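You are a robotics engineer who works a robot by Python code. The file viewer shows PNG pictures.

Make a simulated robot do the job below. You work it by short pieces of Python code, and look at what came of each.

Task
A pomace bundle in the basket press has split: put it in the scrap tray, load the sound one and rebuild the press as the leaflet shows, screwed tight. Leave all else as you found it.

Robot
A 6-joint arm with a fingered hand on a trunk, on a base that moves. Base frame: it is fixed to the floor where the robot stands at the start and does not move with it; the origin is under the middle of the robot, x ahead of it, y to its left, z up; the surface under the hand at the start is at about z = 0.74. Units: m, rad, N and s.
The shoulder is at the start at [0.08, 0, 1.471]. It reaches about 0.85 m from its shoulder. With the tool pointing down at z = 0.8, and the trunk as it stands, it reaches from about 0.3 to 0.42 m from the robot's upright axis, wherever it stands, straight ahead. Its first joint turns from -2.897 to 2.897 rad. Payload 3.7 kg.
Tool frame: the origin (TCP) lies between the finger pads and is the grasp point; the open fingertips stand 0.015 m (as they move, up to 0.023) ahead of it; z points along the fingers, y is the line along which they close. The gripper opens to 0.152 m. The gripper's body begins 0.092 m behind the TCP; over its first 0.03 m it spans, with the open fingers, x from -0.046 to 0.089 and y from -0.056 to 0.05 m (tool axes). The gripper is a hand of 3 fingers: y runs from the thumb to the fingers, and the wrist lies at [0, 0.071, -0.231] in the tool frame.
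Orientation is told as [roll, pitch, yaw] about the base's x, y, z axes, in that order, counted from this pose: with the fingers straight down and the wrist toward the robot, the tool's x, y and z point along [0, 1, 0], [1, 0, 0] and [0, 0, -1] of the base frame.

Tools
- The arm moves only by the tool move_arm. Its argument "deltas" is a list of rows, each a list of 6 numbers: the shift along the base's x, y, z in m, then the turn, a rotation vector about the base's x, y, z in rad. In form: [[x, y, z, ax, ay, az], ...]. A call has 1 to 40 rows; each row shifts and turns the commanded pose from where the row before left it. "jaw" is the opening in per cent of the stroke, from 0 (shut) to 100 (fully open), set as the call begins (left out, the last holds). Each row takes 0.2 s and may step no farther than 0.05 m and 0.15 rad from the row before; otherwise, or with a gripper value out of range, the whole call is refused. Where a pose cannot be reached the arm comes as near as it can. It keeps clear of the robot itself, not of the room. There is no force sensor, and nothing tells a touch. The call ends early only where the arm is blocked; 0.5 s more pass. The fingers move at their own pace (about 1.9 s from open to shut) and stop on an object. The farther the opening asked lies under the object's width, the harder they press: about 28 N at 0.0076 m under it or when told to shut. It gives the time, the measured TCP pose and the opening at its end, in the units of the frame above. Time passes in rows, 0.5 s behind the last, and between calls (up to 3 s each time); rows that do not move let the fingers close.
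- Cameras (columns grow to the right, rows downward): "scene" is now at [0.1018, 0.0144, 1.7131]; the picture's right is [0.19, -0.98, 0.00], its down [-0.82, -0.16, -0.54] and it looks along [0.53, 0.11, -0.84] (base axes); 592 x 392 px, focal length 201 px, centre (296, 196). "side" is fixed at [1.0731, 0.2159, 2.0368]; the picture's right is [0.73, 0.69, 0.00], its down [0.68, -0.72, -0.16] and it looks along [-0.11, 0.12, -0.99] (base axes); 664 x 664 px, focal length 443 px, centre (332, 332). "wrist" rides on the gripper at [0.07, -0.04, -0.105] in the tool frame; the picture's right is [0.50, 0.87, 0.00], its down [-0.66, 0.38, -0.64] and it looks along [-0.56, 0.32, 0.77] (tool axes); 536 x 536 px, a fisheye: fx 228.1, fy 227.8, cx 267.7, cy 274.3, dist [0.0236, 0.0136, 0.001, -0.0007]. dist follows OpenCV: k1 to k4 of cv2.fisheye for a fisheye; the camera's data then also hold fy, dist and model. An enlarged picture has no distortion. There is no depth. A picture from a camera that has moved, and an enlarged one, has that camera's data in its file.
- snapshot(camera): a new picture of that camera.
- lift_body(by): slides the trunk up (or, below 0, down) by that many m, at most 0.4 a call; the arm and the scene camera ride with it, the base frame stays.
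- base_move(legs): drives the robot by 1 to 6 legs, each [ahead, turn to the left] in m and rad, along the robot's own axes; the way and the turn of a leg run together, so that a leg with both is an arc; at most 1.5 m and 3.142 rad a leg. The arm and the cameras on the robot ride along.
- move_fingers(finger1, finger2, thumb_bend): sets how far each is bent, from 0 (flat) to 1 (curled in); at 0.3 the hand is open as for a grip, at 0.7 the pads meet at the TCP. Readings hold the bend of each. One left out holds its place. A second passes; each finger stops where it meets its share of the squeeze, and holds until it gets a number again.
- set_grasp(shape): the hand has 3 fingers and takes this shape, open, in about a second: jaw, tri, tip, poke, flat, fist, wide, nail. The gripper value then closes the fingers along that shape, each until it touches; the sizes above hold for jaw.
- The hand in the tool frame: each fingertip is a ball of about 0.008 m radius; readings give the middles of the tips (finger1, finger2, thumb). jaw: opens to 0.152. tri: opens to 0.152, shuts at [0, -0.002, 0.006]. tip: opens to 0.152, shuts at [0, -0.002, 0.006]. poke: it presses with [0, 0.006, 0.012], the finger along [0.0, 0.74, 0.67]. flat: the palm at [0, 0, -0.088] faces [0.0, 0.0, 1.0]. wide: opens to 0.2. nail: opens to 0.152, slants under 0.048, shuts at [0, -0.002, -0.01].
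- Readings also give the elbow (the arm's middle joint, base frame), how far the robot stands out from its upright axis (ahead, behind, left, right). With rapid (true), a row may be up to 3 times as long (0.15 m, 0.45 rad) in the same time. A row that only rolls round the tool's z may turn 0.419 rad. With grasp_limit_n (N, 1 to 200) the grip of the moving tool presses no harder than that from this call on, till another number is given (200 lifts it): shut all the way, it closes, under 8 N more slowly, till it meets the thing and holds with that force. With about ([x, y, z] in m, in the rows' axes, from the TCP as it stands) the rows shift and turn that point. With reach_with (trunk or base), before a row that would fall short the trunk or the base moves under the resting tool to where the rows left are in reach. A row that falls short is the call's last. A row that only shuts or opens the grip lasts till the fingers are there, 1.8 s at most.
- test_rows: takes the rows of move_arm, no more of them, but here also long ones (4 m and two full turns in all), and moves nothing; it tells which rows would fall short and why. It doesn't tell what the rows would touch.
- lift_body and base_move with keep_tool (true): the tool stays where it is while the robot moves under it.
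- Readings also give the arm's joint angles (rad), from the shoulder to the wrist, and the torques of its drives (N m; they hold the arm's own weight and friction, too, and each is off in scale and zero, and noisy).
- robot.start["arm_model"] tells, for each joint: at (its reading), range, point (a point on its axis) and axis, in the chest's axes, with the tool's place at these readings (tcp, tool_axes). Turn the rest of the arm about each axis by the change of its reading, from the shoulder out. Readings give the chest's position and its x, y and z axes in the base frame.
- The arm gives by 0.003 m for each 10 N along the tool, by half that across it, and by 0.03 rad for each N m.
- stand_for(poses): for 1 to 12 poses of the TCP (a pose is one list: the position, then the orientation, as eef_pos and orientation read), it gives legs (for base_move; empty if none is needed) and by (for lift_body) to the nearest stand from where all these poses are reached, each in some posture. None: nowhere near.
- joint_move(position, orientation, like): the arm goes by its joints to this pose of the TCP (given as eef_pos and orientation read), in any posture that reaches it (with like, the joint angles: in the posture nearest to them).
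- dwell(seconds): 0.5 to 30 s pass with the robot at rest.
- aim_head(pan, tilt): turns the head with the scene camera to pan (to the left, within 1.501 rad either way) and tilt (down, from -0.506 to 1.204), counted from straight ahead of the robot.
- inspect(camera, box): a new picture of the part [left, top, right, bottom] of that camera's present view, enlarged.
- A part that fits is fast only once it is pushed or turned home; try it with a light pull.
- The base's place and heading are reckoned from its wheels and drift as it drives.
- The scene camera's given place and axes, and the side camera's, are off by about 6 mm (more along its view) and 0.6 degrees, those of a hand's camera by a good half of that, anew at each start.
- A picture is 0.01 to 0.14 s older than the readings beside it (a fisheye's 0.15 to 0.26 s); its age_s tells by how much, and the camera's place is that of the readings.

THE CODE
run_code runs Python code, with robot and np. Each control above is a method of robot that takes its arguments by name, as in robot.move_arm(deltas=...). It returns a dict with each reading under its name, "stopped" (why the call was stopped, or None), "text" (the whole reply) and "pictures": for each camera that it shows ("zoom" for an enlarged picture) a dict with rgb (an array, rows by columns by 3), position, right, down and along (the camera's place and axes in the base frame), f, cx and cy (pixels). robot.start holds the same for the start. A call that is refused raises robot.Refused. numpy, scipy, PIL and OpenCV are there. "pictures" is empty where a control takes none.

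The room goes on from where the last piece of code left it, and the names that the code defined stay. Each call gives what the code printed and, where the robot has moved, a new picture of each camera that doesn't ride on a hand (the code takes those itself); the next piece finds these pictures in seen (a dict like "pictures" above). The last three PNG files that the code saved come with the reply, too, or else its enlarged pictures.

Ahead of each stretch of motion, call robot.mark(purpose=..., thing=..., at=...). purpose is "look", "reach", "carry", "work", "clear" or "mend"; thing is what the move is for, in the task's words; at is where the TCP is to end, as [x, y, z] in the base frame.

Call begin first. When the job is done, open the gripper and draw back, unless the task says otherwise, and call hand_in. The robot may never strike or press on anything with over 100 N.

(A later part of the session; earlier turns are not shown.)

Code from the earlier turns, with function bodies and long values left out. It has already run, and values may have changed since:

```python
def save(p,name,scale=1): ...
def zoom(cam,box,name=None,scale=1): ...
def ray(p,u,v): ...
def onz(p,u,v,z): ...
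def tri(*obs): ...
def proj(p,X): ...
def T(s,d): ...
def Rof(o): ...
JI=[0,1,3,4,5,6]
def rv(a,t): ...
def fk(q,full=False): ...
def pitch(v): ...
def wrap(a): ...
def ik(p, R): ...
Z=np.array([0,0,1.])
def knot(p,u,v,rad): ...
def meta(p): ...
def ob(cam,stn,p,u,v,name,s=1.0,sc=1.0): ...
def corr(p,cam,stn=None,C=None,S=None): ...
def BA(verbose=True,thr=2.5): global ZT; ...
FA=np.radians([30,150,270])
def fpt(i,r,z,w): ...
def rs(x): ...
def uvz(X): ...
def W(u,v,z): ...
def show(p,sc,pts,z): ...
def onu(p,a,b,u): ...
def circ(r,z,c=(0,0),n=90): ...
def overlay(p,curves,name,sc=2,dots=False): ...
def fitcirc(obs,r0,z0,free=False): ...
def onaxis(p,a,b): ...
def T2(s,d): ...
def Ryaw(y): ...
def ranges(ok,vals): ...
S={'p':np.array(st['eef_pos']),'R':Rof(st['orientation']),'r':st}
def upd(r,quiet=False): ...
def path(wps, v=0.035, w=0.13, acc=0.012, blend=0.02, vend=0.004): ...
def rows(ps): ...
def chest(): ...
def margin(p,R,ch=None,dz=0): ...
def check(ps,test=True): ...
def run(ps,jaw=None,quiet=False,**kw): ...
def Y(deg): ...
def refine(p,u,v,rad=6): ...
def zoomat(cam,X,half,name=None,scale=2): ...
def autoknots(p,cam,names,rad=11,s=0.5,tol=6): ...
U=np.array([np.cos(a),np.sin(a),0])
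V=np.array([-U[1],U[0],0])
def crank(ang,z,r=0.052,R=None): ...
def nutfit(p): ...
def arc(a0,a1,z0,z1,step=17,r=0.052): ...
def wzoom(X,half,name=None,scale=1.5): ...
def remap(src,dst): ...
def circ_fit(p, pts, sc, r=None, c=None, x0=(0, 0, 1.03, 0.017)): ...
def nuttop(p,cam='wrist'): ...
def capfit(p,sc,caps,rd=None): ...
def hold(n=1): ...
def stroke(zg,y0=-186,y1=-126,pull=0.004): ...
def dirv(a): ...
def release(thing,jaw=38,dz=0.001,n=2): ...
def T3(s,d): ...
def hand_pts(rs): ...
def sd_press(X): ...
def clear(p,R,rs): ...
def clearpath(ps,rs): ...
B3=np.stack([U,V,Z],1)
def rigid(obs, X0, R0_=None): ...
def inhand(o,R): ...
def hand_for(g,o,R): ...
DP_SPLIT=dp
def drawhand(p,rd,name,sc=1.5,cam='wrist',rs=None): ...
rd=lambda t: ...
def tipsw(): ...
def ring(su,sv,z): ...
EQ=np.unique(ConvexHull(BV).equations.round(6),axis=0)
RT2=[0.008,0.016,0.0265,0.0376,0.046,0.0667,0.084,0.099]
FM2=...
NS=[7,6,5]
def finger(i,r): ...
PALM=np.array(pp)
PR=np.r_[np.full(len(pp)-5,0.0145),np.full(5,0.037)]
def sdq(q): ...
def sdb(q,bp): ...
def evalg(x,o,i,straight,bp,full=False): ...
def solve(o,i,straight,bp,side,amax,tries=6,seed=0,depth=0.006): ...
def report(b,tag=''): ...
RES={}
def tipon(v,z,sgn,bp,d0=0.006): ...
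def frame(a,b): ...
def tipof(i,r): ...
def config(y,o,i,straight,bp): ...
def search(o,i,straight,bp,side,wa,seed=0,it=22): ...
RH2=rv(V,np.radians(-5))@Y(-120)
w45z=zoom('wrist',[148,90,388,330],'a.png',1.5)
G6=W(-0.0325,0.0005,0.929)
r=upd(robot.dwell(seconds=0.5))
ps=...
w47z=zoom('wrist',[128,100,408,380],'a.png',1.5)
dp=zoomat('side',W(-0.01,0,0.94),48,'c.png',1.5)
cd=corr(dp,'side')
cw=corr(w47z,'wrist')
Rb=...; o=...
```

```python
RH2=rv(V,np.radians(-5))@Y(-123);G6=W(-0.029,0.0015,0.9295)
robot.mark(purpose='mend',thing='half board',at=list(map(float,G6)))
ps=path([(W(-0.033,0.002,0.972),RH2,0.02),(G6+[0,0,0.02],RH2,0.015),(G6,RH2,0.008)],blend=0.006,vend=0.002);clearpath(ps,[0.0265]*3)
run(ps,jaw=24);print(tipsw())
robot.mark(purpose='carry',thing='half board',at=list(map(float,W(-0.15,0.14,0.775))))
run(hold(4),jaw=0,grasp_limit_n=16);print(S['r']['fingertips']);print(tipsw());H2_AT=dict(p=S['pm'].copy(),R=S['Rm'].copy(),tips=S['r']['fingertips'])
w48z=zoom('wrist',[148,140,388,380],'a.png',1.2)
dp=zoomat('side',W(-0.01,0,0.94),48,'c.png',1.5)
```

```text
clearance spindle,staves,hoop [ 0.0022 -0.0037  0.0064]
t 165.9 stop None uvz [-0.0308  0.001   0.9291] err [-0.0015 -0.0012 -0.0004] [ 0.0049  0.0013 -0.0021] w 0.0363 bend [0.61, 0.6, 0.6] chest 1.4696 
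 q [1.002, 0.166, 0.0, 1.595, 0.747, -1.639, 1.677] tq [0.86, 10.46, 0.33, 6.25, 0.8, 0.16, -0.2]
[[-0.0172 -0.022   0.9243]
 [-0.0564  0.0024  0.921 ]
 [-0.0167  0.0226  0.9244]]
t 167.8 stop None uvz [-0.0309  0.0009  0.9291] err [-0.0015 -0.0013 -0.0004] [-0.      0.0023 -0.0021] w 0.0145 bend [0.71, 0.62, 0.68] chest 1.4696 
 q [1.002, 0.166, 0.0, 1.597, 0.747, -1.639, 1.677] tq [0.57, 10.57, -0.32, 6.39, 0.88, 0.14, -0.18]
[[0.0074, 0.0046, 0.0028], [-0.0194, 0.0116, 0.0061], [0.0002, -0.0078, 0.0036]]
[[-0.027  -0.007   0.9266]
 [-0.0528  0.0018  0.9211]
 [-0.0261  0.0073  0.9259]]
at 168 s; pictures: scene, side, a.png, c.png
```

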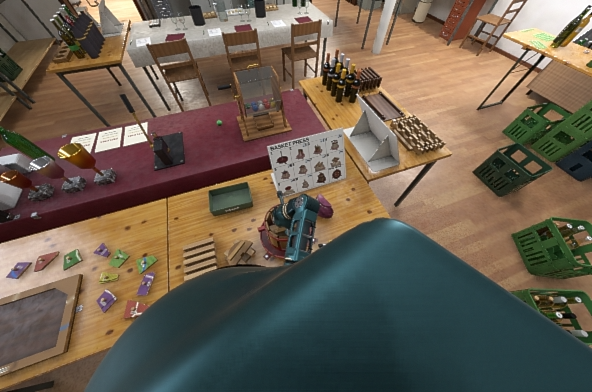

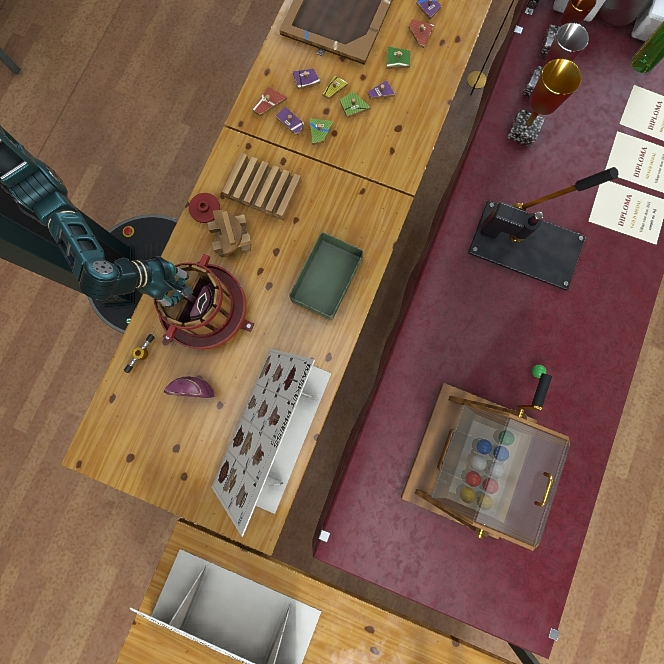

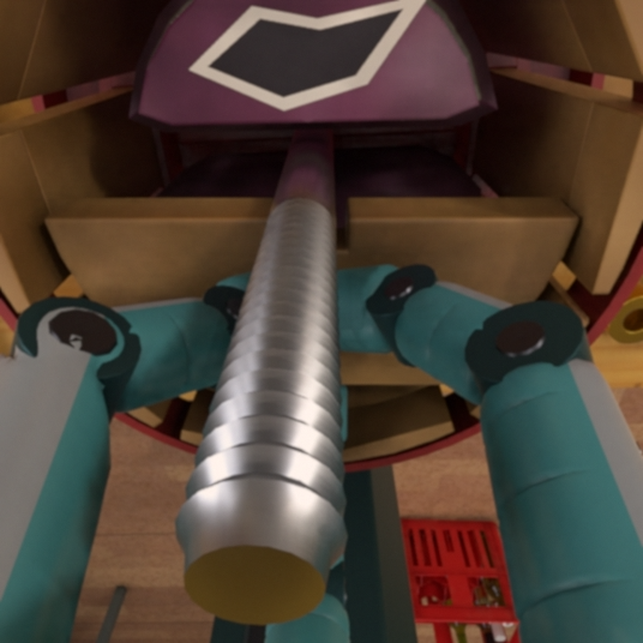

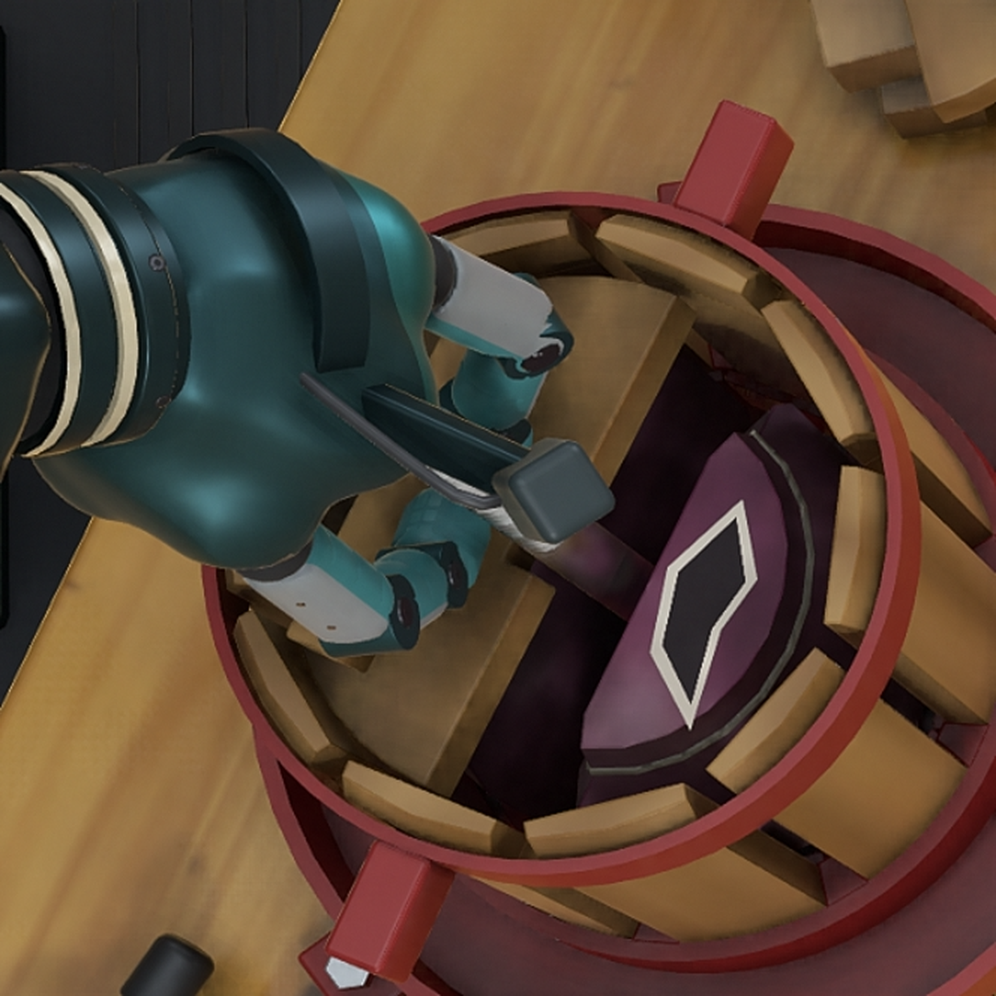

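```python
ps=path([(W(-0.0278,0.0015,0.940),RH2,0.005),(W(-0.0285,0.0015,0.975),RH2,0.012),(W(-0.058,0.004,0.985),RH2,0.015)],blend=0.006);check(ps,False)
run(ps);print(S['r']['fingertips'])
w49z=zoom('wrist',[128,100,408,380],'a.png',1.5)
dp=zoomat('side',W(-0.03,0,0.96),48,'c.png',1.5)
```

```text
8 rows; margins [0.36 0.34 0.32 0.29 0.26 0.23 0.2  0.18]
t 169.9 stop None uvz [-0.0596  0.0032  0.9852] err [-0.0012 -0.0014  0.0002] [ 0.0029  0.0017 -0.0011] w 0.0137 bend [0.71, 0.62, 0.69] chest 1.4696 
 q [1.042, 0.119, 0.0, 1.873, 0.782, -1.829, 1.81] tq [0.54, 9.92, -0.22, 6.3, 0.8, 0.14, -0.1]
[[0.0074, 0.0046, 0.0028], [-0.0194, 0.0116, 0.0061], [-0.0002, -0.0067, 0.0043]]
at 170 s; pictures: scene, side, a.png, c.png
```

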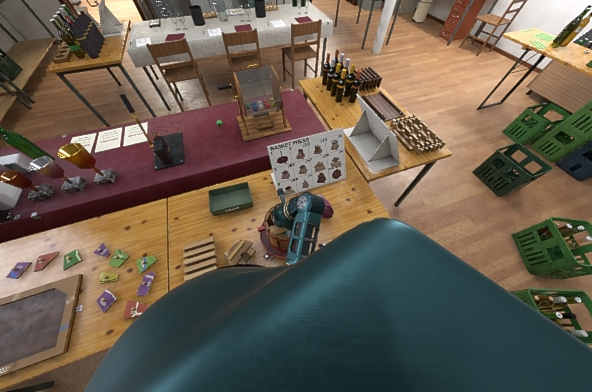

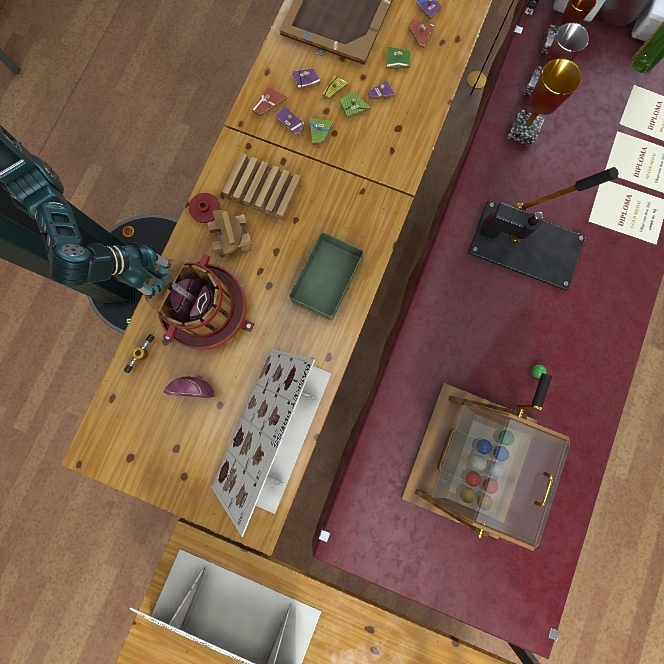

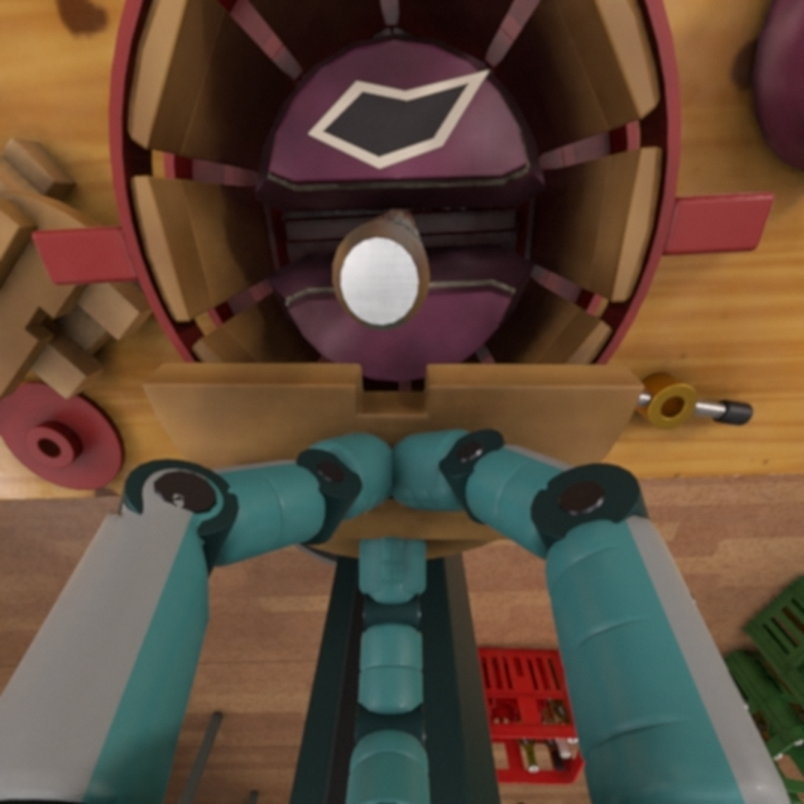

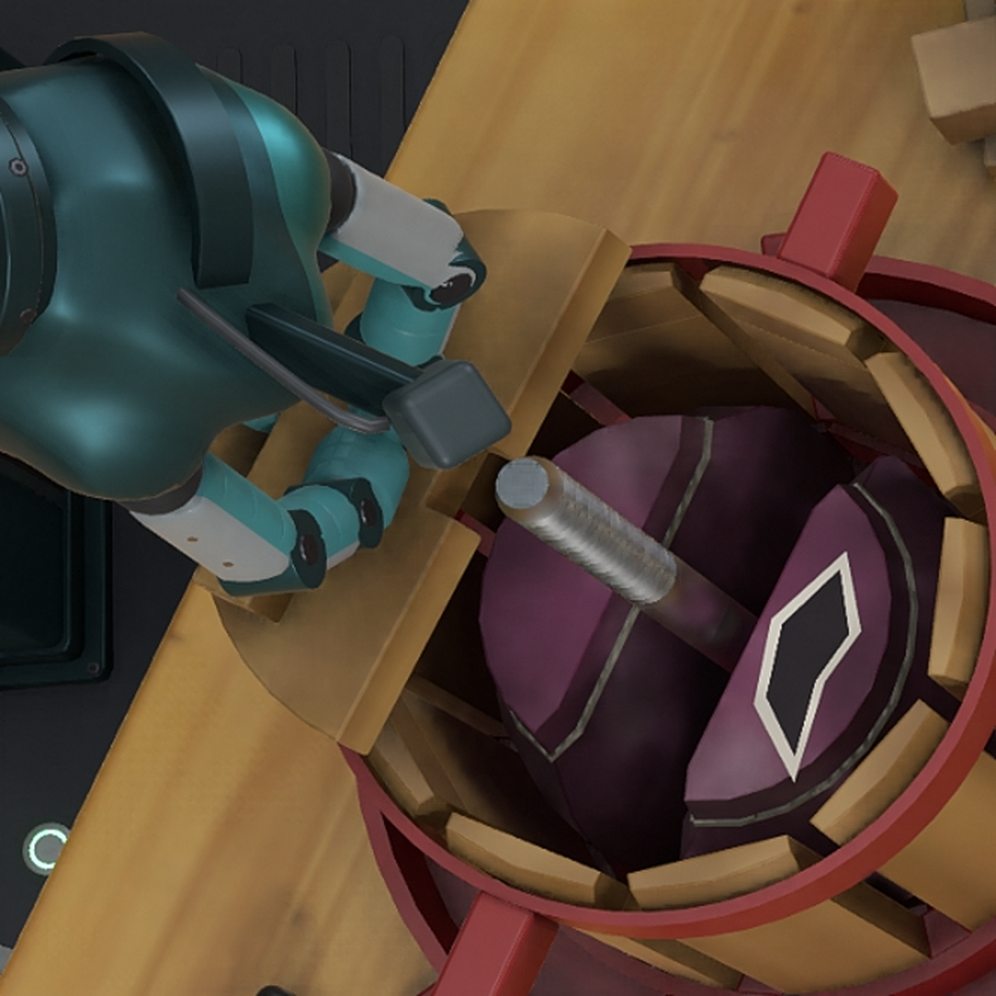

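```python
cd=corr(dp,'side');cw=corr(w49z,'wrist')
o,Rb=rigid([(cd,1.5,(-.001,.069,0),(608,229)),(cd,1.5,(-.001,-.069,0),(336,741)),(cd,1.5,(-.001,.069,-.016),(632,248)),(cd,1.5,(-.001,-.069,-.016),(366,757)),(cd,1.5,(-.0438,-.05,.0153),(194,581)),(cd,1.5,(-.0283,-.05,.0153),(252,610)),
 (cw,1.5,(-.001,.069,0),(144,383)),(cw,1.5,(-.001,-.069,0),(646,385)),(cw,1.5,(-.001,.069,-.016),(163,364)),(cw,1.5,(-.001,-.069,-.016),(628,367)),(cw,1.5,(-.01,.01,0),(357,414)),(cw,1.5,(-.01,-.01,0),(427,414))],W(-0.03,0,0.975))
GH2=inhand(o,Rb);print(GH2)
pd,Rd_=hand_for(GH2,W(-0.116,0.14,0.744+0.016-0.001),rv(Z,np.radians(-8))@B3);print(uvz(pd),margin(pd,Rd_))
ps=path([(W(-0.10,0.05,0.985),S['R']),(pd+[0,0,0.2],Rd_),(pd+[0,0,0.02],Rd_),(pd,Rd_,0.007)],v=0.035,blend=0.02,vend=0.002);check(ps);clearpath(ps,[.008,.022,.008])
```

```text
origin [-0.0286  0.0007  0.9752] euler uvz [ 0.8984 -1.3488 -2.9833] res mm 1.3
(array([ 0.0265, -0.0143,  0.0126]), array([[ 0.8636, -0.5008,  0.0584],
       [-0.5002, -0.8656, -0.0246],
       [ 0.0629, -0.0079, -0.998 ]]))
[-0.1464  0.1453  0.7697] (array([ 0.6225, -0.2206,  0.    ,  1.4058,  0.7853, -0.9142,  1.6367]), np.float64(0.9312855370167892))
16 rows; margins [0.18 0.18 0.19 0.25 0.34 0.33 0.38 0.5  0.63 0.76 0.87 0.89 0.9  0.91 0.92 0.93]
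every row is in reach
fingertips at the last pose, as now bent (base frame): [[0.432, 0.232, 0.767], [0.404, 0.232, 0.762], [0.429, 0.244, 0.766]]
clearance spindle,staves,hoop [0.0328 0.0391 0.0451]
at 170 s; pictures: scene, side
```

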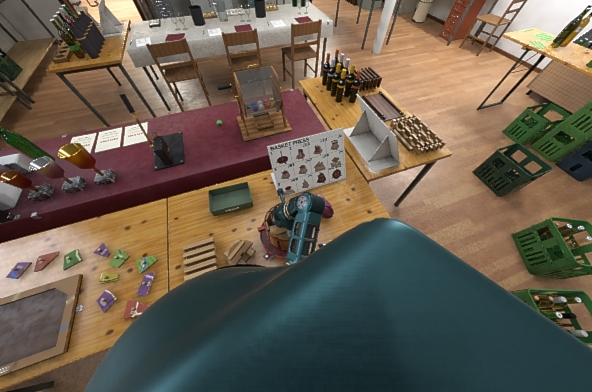

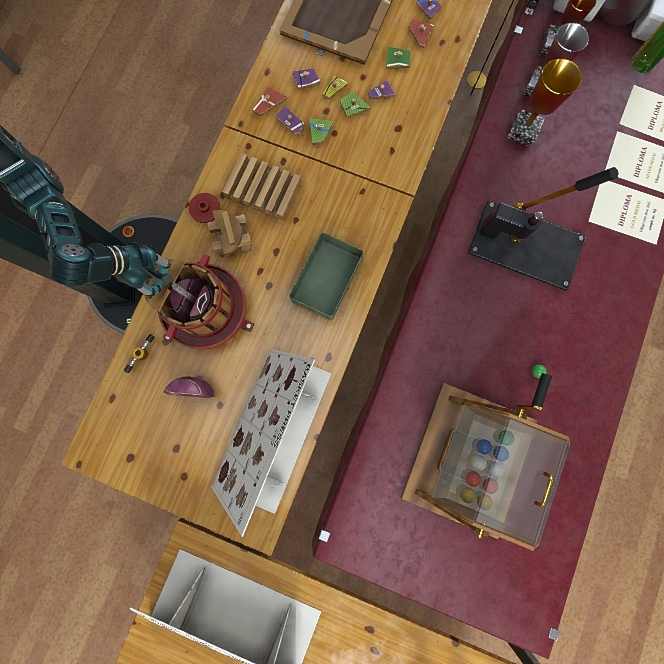

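```python
run(ps);print(S['r']['fingertips']);H2_DOWN=dict(p=S['pm'].copy(),R=S['R'].copy())
w50z=zoom('wrist',[128,100,408,380],'a.png',1)
sp=zoomat('scene',W(0,0,0.91),22,'b.png',2);dp=zoomat('side',W(0,0,0.91),38,'c.png',1.5)
```

```text
t 173.6 stop None uvz [-0.1463  0.1449  0.7724] err [ 0.0002 -0.0003  0.0027] [ 0.0067  0.0037 -0.0016] w 0.015 bend [0.71, 0.63, 0.68] chest 1.4718 
 q [0.63, -0.216, 0.0, 1.407, 0.789, -0.925, 1.637] tq [0.34, 0.02, 0.04, 3.02, -0.01, -0.25, -0.06]
[[0.0074, 0.0046, 0.0028], [-0.0202, 0.0107, 0.005], [0.0004, -0.0077, 0.0041]]
at 174 s; pictures: scene, side, a.png, b.png, c.png
```

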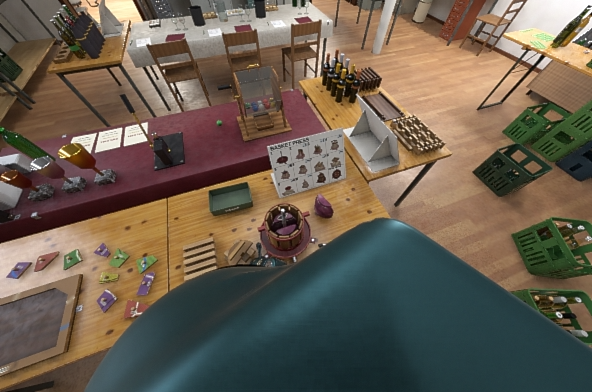

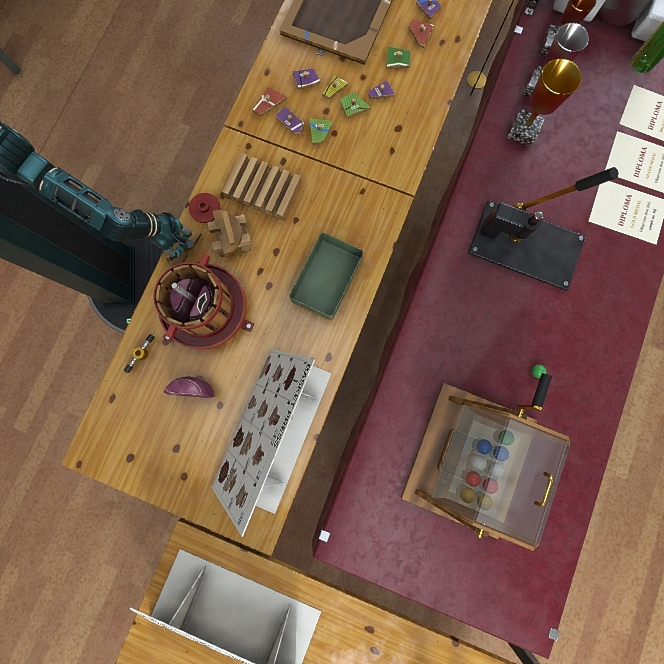

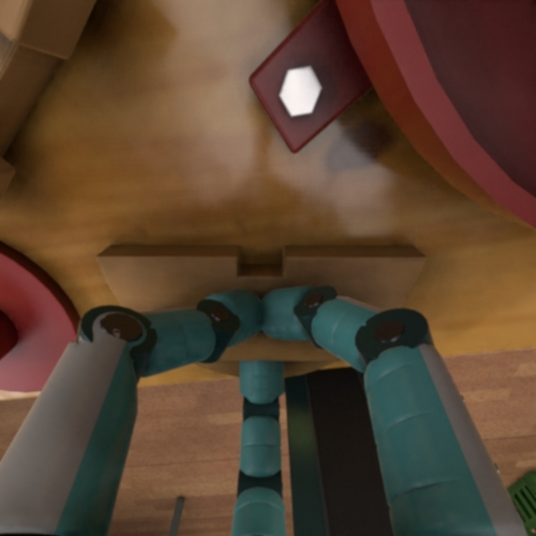

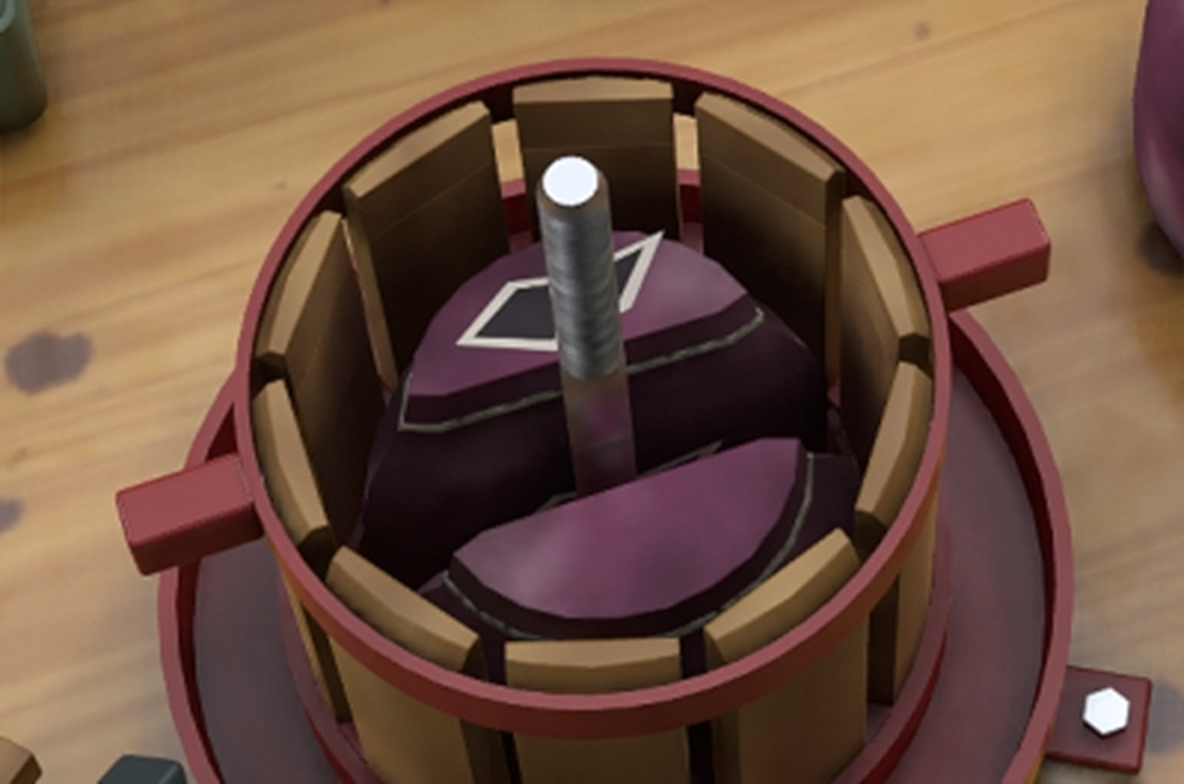

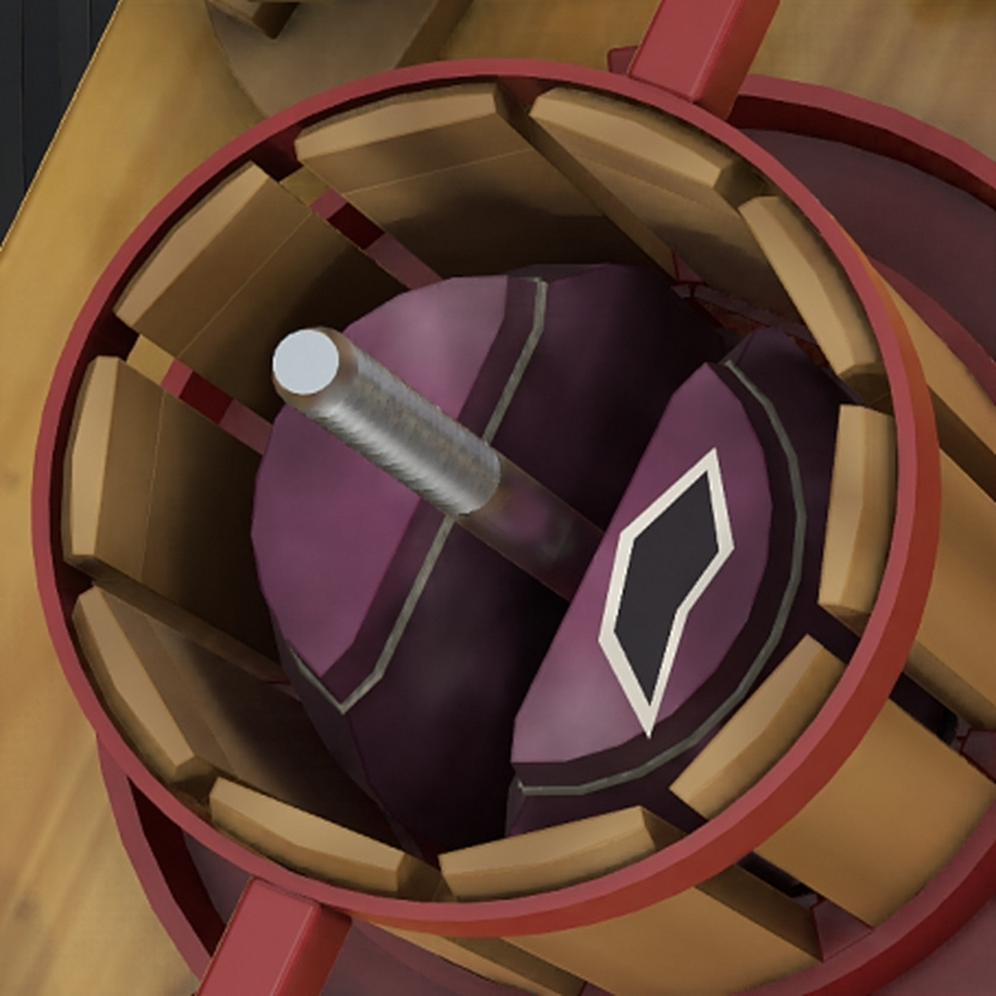

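```python
import inspect as _i
print(FM2,RT2,FA,NS,PALM.shape)
a=zoomat('side',W(0,0,0.9),45,'a.png',1.3);b=zoomat('scene',W(0,0,0.9),45,'b.png',1.6)
p=robot.snapshot(camera='side')['pictures']['side'];save(p,'c.png',1.5)
```

```text
{'f': {'Ar': [0.048, 0.052, 0.0566, 0.062, 0.066, 0.0702, 0.0702, 0.078], 'Az': [-0.045, -0.047, -0.05, -0.052, -0.053, -0.055, -0.055, -0.06], 'Br': [0.03, 0.036, 0.0447, 0.053, 0.06, 0.0729, 0.0815, 0.094], 'Bz': [-0.013, -0.015, -0.0175, -0.017, -0.019, -0.02, -0.021, -0.028]}, 't': {'Ar': [0.048, 0.052, 0.058, 0.065, 0.068, 0.0705, 0.0705, 0.078], 'Az': [-0.045, -0.047, -0.05, -0.053, -0.054, -0.055, -0.055, -0.06], 'Br': [0.022, 0.028, 0.038, 0.048, 0.055, 0.07, 0.0827, 0.094], 'Bz': [-0.018, -0.019, -0.021, -0.0205, -0.022, -0.022, -0.023, -0.028]}} [0.008, 0.016, 0.0265, 0.0376, 0.046, 0.0667, 0.084, 0.099] [0.5236 2.618  4.7124] [7, 6, 5] (67, 3)
at 174 s; pictures: a.png, b.png, c.png
```

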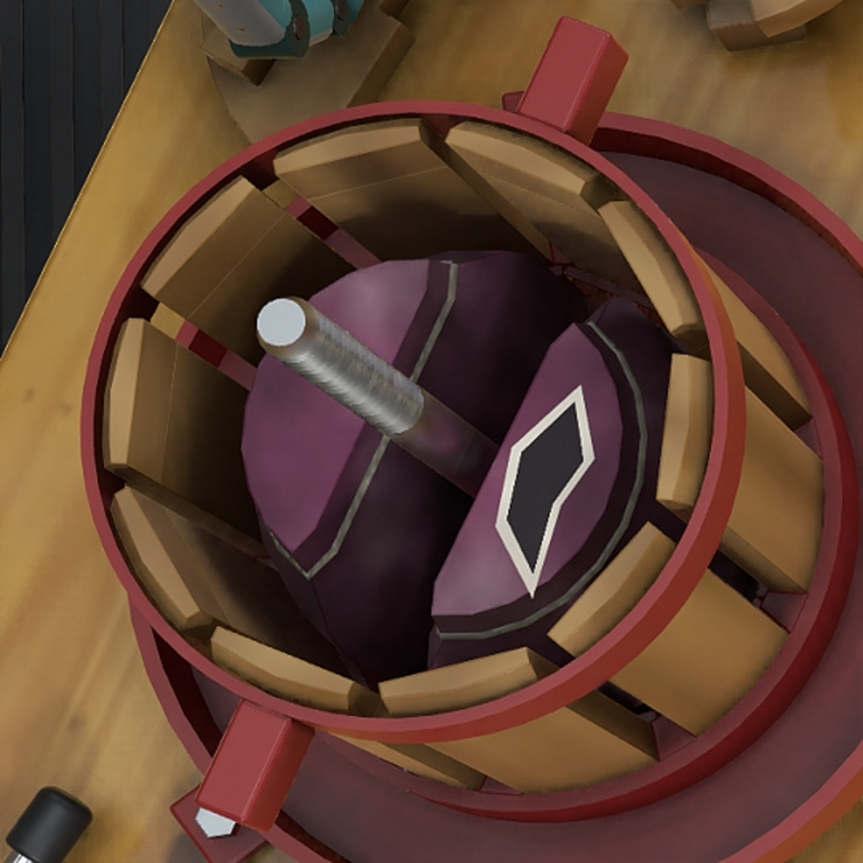

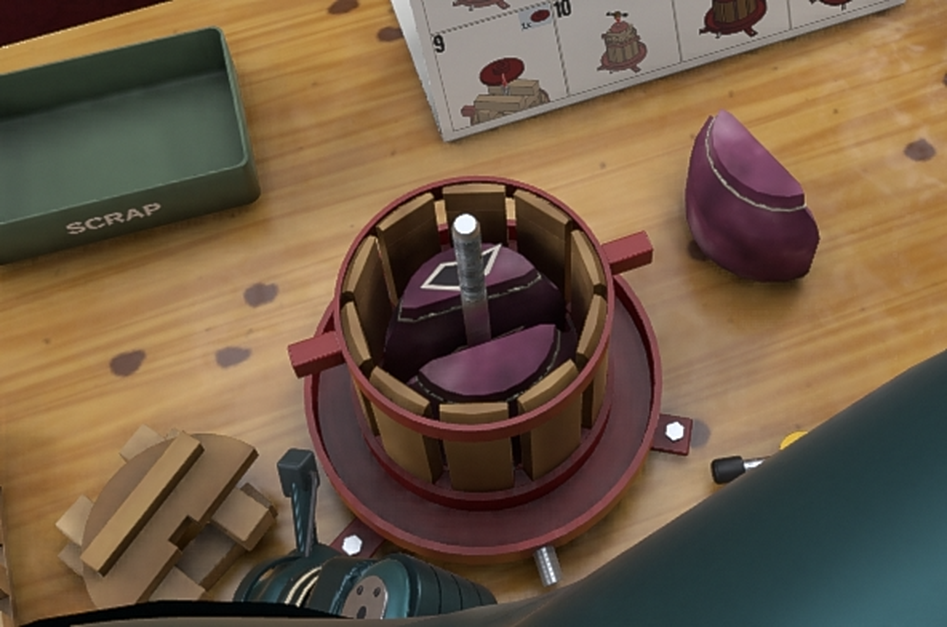

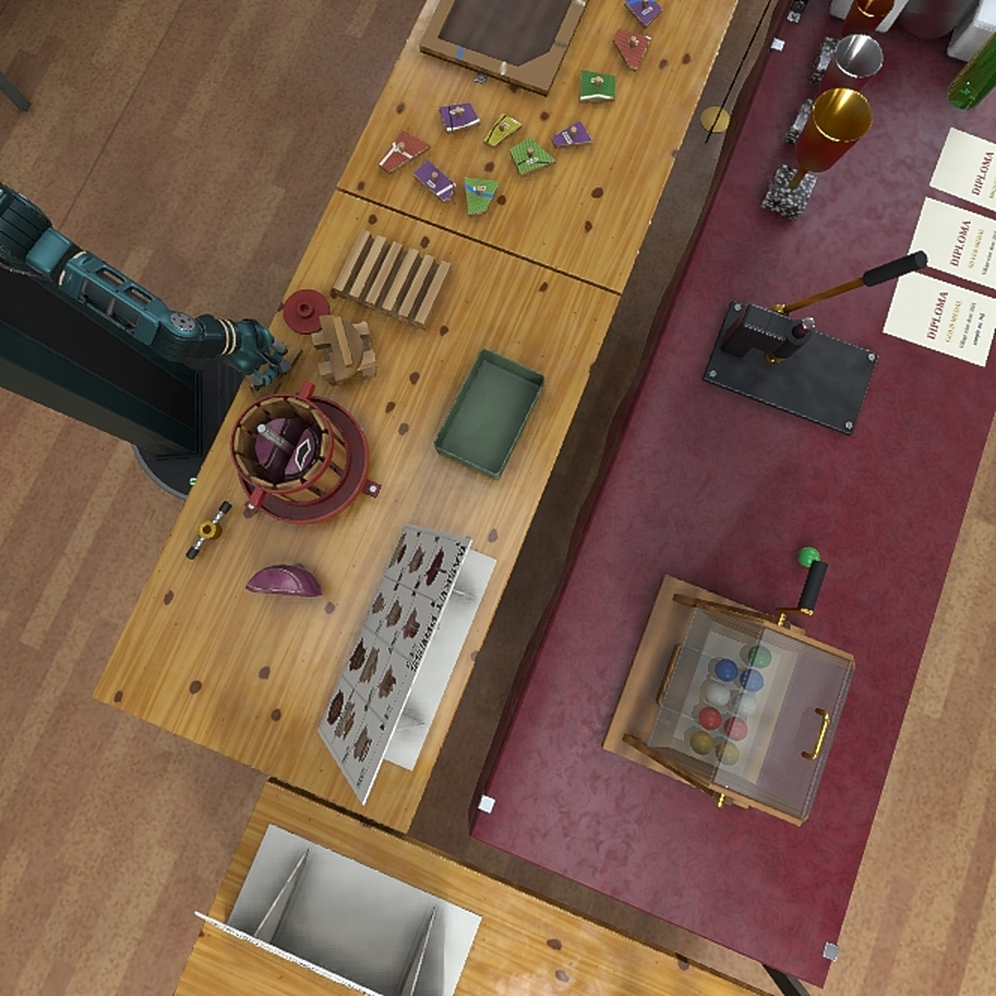

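```python
import time
t0=time.time()
for k in RES:
    try: report(RES[k][:2],str(k))
    except Exception as e: print(k,e)
BP=(-0.003,-0.0015)
b=search(0,1,True,BP,1,0.25,seed=1,it=30);report(b[:2],'new');print(b[1]['cl'].round(4),b[1]['ck'],b[1]['cb'],time.time()-t0)
RES['n1']=b
print(EQ.shape)
```

```text
(True, 0, 2) clear mm -3.1 ang [30.  9.] tcp [0.0251 0.0017 0.9008] tilt [-27.  -3.] yaw -36.0 r [0.038 0.02  0.028] tips [0.061 0.009 0.881 0.009 0.009 0.889] reach 0.1 -0.51
(True, 1, 2) clear mm 2.1 ang [30. 30.] tcp [0.0344 0.0258 0.8917] tilt [-19.   1.] yaw 12.0 r [0.038 0.026 0.085] tips [ 0.06  -0.006  0.885  0.009  0.019  0.888] reach -9 -0.48
(False, 2, 0) clear mm -4.8 ang [20. 29.] tcp [0.0297 0.0223 0.8881] tilt [-20.  -1.] yaw 141.0 r [0.037 0.023 0.09 ] tips [ 0.059 -0.002  0.891  0.008  0.013  0.885] reach 0.81 0.34
(False, 2, 1) clear mm -7.4 ang [17. 30.] tcp [0.032  0.0092 0.8972] tilt [-22. -13.] yaw -145.0 r [0.026 0.03  0.043] tips [0.055 0.022 0.891 0.007 0.018 0.881] reach 0.96 0.53
str f1/f2 + clear mm 4.1 ang [28. 28.] tcp [0.0288 0.0312 0.8949] tilt [-21.  -4.] yaw -100.0 r [0.038 0.021 0.066] tips [0.059 0.003 0.891 0.009 0.022 0.89 ] reach 0.51 -0.02
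str f2/f1 + clear mm -3.7 ang [26. 26.] tcp [ 0.0235 -0.0073  0.9017] tilt [-26.   7.] yaw 63.0 r [0.038 0.024 0.019] tips [ 0.059 -0.013  0.882  0.009  0.008  0.889] reach -9 -0.08
str f1/f2 + shifted clear mm 3.9 ang [24. 23.] tcp [0.0252 0.0348 0.8945] tilt [-19.  -7.] yaw -91.0 r [0.038 0.019 0.093] tips [0.059 0.011 0.89  0.009 0.024 0.89 ] reach 0.43 -0.09
bent t/f2 - clear mm 3.6 ang [41. 40.] tcp [ 0.0533 -0.0266  0.8909] tilt [17. -4.] yaw -106.0 r [0.017 0.049 0.05 ] tips [ 0.058 -0.01   0.891  0.007 -0.036  0.879] reach -9 0.03
bent t/f1 - clear mm -7.3 ang [21. 20.] tcp [ 0.0456 -0.0147  0.8929] tilt [40. -6.] yaw 128.0 r [0.017 0.04  0.049] tips [ 0.057 -0.022  0.881  0.007 -0.014  0.881] reach 0.21 0.41
new clear mm 4.0 ang [29. 27.] tcp [0.0302 0.0309 0.8934] tilt [-18.  -5.] yaw -100.0 r [0.038 0.022 0.084] tips [0.06  0.003 0.888 0.01  0.022 0.888] reach 0.5 -0.02
[[0.0402 0.004  0.0137 0.0692]
 [0.0055 0.0263 0.0365 0.0047]
 [0.0844 0.0224 0.0201 0.0711]
 [0.004  0.0258 0.0358 0.004 ]
 [0.0402 0.004  0.0137 0.0692]
 [0.0097 0.0379 0.0412 0.0682]] 0.05150647362885827 0.0001412757613735334 8.77344822883606
(80, 4)
at 174 s; pictures: none, as the robot has not moved
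```

```python
x,e,_=RES['n1'];RG=B3@e['Rq'];PG=W(*x[:3])
def hclear(p,R,rs):
    # rs: radius per finger or None for straight
    q=uvz(p) if False else B3.T@(p-W(0,0,0));Rq=B3.T@R
    out=[(sdq(q+P@Rq.T)-Rd[:,None]).min(0) for P,Rd in [finger(i,r) for i,r in enumerate(rs)]+[(PALM,PR)]]
    return np.array(out)
for dz,dv,du in [(0,0,0),(.01,0,0),(.02,0,0),(.03,0,0),(.045,0,0),(.06,0,0),(.06,.01,0),(.08,0.01,0),(.08,0.03,0),(.1,0.04,0)]:
    p=PG+dz*Z+dv*V+du*U;c=hclear(p,RG,[None,0.027,0.084]);print(dz,dv,'min per kind',c.min(0).round(4),'reach',round(margin(p,RG)[1],2))
print(uvz(S['p']))
for yaw in (-128,-115,-100):
    print(yaw,[round(margin(W(*a),Y(yaw))[1],2) for a in [(-0.14,0.145,0.86),(-0.1,0.14,0.96),(-0.03,0.12,0.99)]])
```

```text
Traceback (most recent call last):
  File "code88", line 8, in <module>
    p=PG+dz*Z+dv*V+du*U;c=hclear(p,RG,[None,0.027,0.084]);print(dz,dv,'min per kind',c.min(0).round(4),'reach',round(margin(p,RG)[1],2))
                                                                                                                     ~~~~~~^^^^^^
  File "code17", line 36, in margin
    s=ik(A.T@(p-c-[0,0,dz]),A.T@R)
  File "code8", line 38, in ik
    m=np.minimum(qq-RG[:,0],RG[:,1]-qq)[JI].min()
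                 ~~^~~~~~~~
ValueError: operands could not be broadcast together with shapes (7,) (3,)
at 174 s; pictures: none, as the robot has not moved
```

```python
am=robot.start['arm_model']
RG=np.array(am['range'],float);print(RG,JI)
RP=B3@RES['n1'][1]['Rq'];PG=W(*RES['n1'][0][:3])
report(RES['n1'][:2])
for dz,dv,du in [(0,0,0),(.01,0,0),(.02,0,0),(.03,0,0),(.045,0,0),(.06,0,0),(.06,.01,0),(.08,0.01,0),(.08,0.03,0),(.1,0.04,0)]:
    p=PG+dz*Z+dv*V+du*U;c=hclear(p,RP,[None,0.027,0.084]);print(dz,dv,'min per kind',c.min(0).round(4),'reach',round(margin(p,RP)[1],2))
print(uvz(S['p']))
for yaw in (-128,-115,-100):
    print(yaw,[round(margin(W(*a),Y(yaw))[1],2) for a in [(-0.14,0.145,0.86),(-0.1,0.14,0.96),(-0.03,0.12,0.99)]])
```

```text
[[-2.8623  2.8623]
 [-1.1519  2.1642]
 [ 0.      0.    ]
 [ 0.0349  2.5656]
 [-2.8623  2.8623]
 [-2.0071  0.9599]
 [-3.002   3.002 ]] [0, 1, 3, 4, 5, 6]
 clear mm 4.0 ang [29. 27.] tcp [0.0302 0.0309 0.8934] tilt [-18.  -5.] yaw -100.0 r [0.038 0.022 0.084] tips [0.06  0.003 0.888 0.01  0.022 0.888] reach 0.5 -0.02
0 0 min per kind [0.0041 0.004  0.0137 0.0041] reach 0.5
0.01 0 min per kind [0.0041 0.0047 0.0141 0.0092] reach 0.47
0.02 0 min per kind [0.0041 0.0053 0.0138 0.0143] reach 0.43
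0.03 0 min per kind [0.0041 0.0058 0.0138 0.0194] reach 0.4
0.045 0 min per kind [0.0041 0.0072 0.0157 0.0283] reach 0.35
0.06 0 min per kind [0.0041 0.0164 0.0226 0.0433] reach 0.3
0.06 0.01 min per kind [0.0141 0.0148 0.0237 0.0433] reach 0.3
0.08 0.01 min per kind [0.0141 0.0333 0.0358 0.0633] reach 0.24
0.08 0.03 min per kind [0.0341 0.0321 0.0382 0.0633] reach 0.25
0.1 0.04 min per kind [0.0441 0.0518 0.0547 0.0833] reach 0.19
[-0.1464  0.1453  0.7697]
-128 [np.float64(0.77), np.float64(0.45), np.float64(0.36)]
-115 [np.float64(0.61), np.float64(0.31), np.float64(0.24)]
-100 [np.float64(0.43), np.float64(0.15), np.float64(0.1)]
at 174 s; pictures: none, as the robot has not moved
```

```python
release('half board',jaw=28,dz=0.0027)
PRE=PG+0.075*Z+0.02*V
robot.mark(purpose='reach',thing='split pomace bundle',at=list(map(float,PRE)))
ps=path([(W(-0.146,0.145,0.83),S['R'],0.025),(W(-0.11,0.145,0.96),Y(-124)),(W(0.0,0.115,0.99),RP),(PRE,RP)],v=0.04)
print(np.min([hclear(p,R,[0.03]*3).min(0) for p,R in ps],0));check(ps,False)
run(ps)
r=robot.set_grasp(shape='flat');upd(r);print(r['fingertips'],r['bend'],r['shape'],r['grip_width'])
w51=robot.snapshot(camera='wrist')['pictures']['wrist'];save(w51,'a.png',1.5)
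b=zoomat('side',W(0,0.03,0.95),60,'b.png',1.3);c=zoomat('scene',W(0,0.03,0.95),60,'c.png',1.6)
```

```text
[0.0231 0.0177 0.0221 0.0584]
14 rows; margins [0.92 0.89 0.86 0.75 0.64 0.5  0.38 0.32 0.26 0.22 0.2  0.22 0.24 0.25]
t 177.8 stop None uvz [0.03   0.0494 0.9686] err [ 0.0004 -0.0015  0.0002] [ 0.0028  0.0046 -0.0045] w 0.0433 bend [0.59, 0.59, 0.59] chest 1.47 
 q [0.637, 0.307, 0.0, 1.59, 0.417, -1.752, 1.632] tq [0.97, 12.11, -0.05, 6.14, 0.11, 0.1, -0.17]
t 178.7 stop None uvz [0.0294 0.0493 0.9686] err [-0.0001 -0.0018  0.0002] [ 0.0028  0.0046 -0.0055] w 0.148 bend [0.61, 0.6, 0.79] chest 1.47 
 q [0.637, 0.305, 0.0, 1.592, 0.417, -1.752, 1.632] tq [0.53, 12.2, -0.11, 6.35, 0.21, 0.12, -0.18]
[[0.0162, 0.0088, 0.0154], [-0.0176, 0.0102, 0.0156], [-0.0007, 0.0328, -0.0092]] [0.61, 0.6, 0.79] flat 0.148
at 179 s; pictures: scene, side, a.png, b.png, c.png
```

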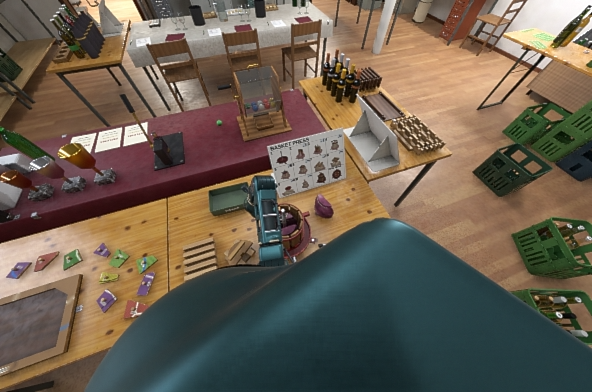

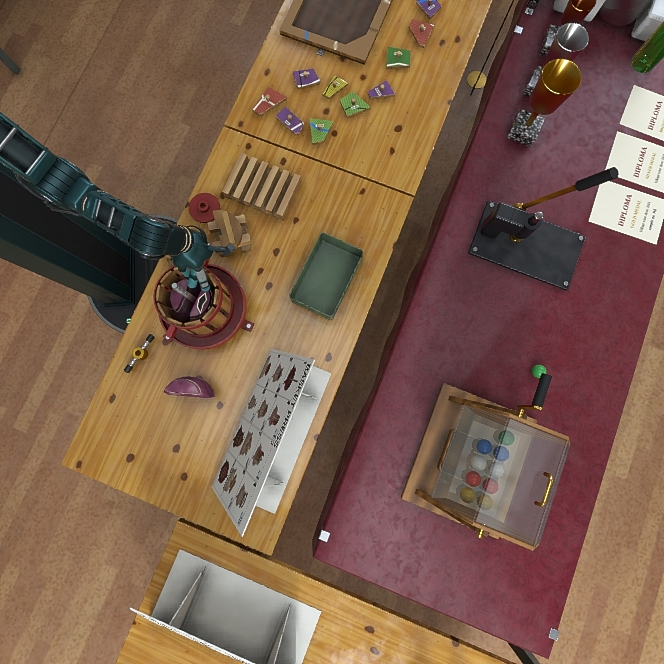

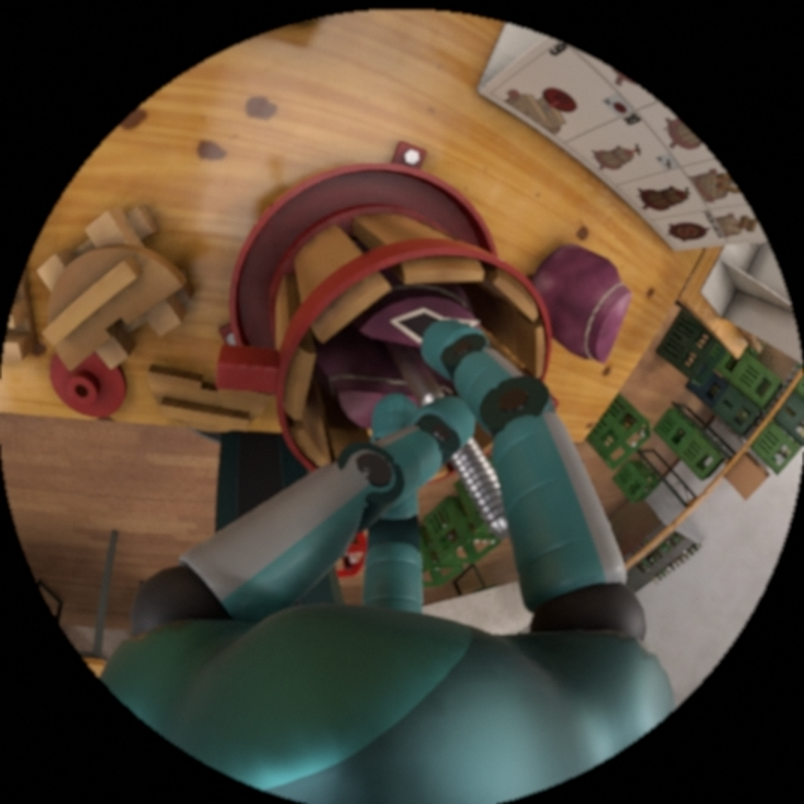

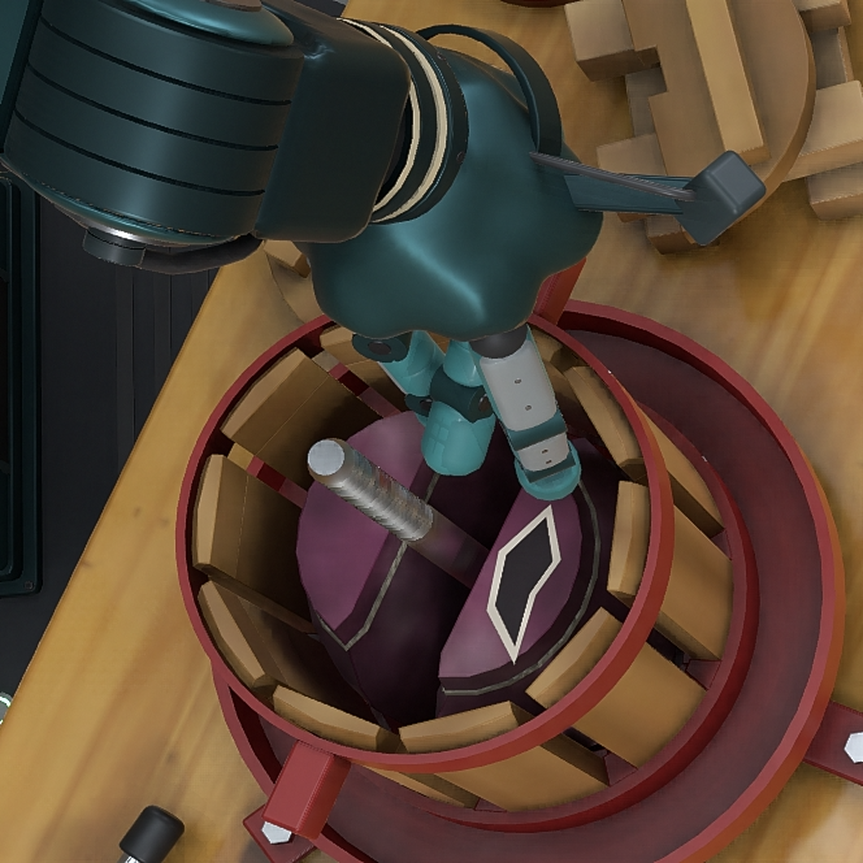

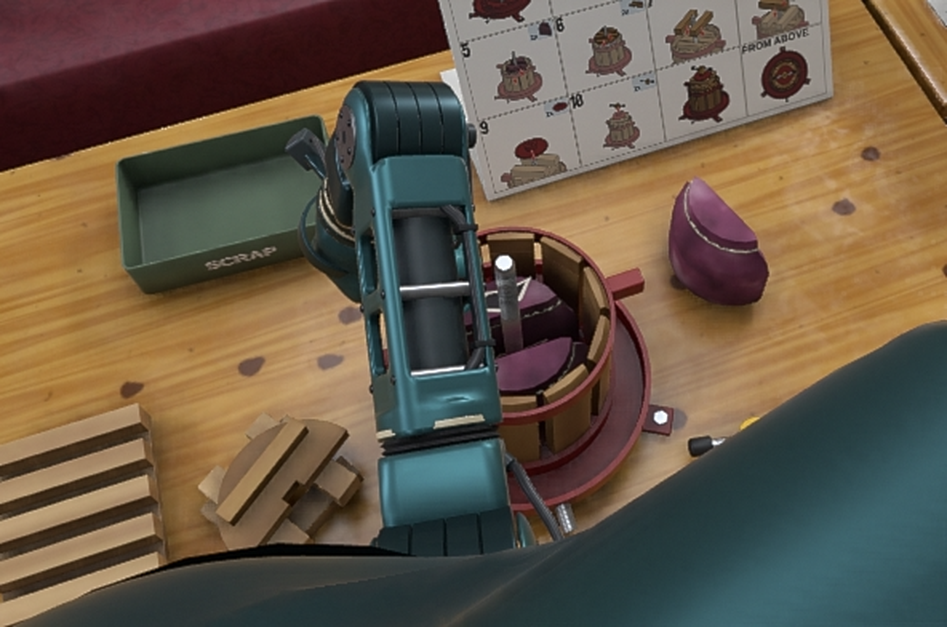

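```python
r=robot.snapshot(camera='wrist');print({k:v for k,v in r.items() if k not in('pictures',)})
w52=r['pictures']['wrist']
w52z=zoom('wrist',[200,170,440,410],'a.png',1.5)
d52=zoomat('side',W(0.035,0.045,0.99),30,'b.png',1.3)
```

```text
{'stopped': None, 'text': 'taken', 'taken': ''}
at 179 s; pictures: a.png, b.png
```

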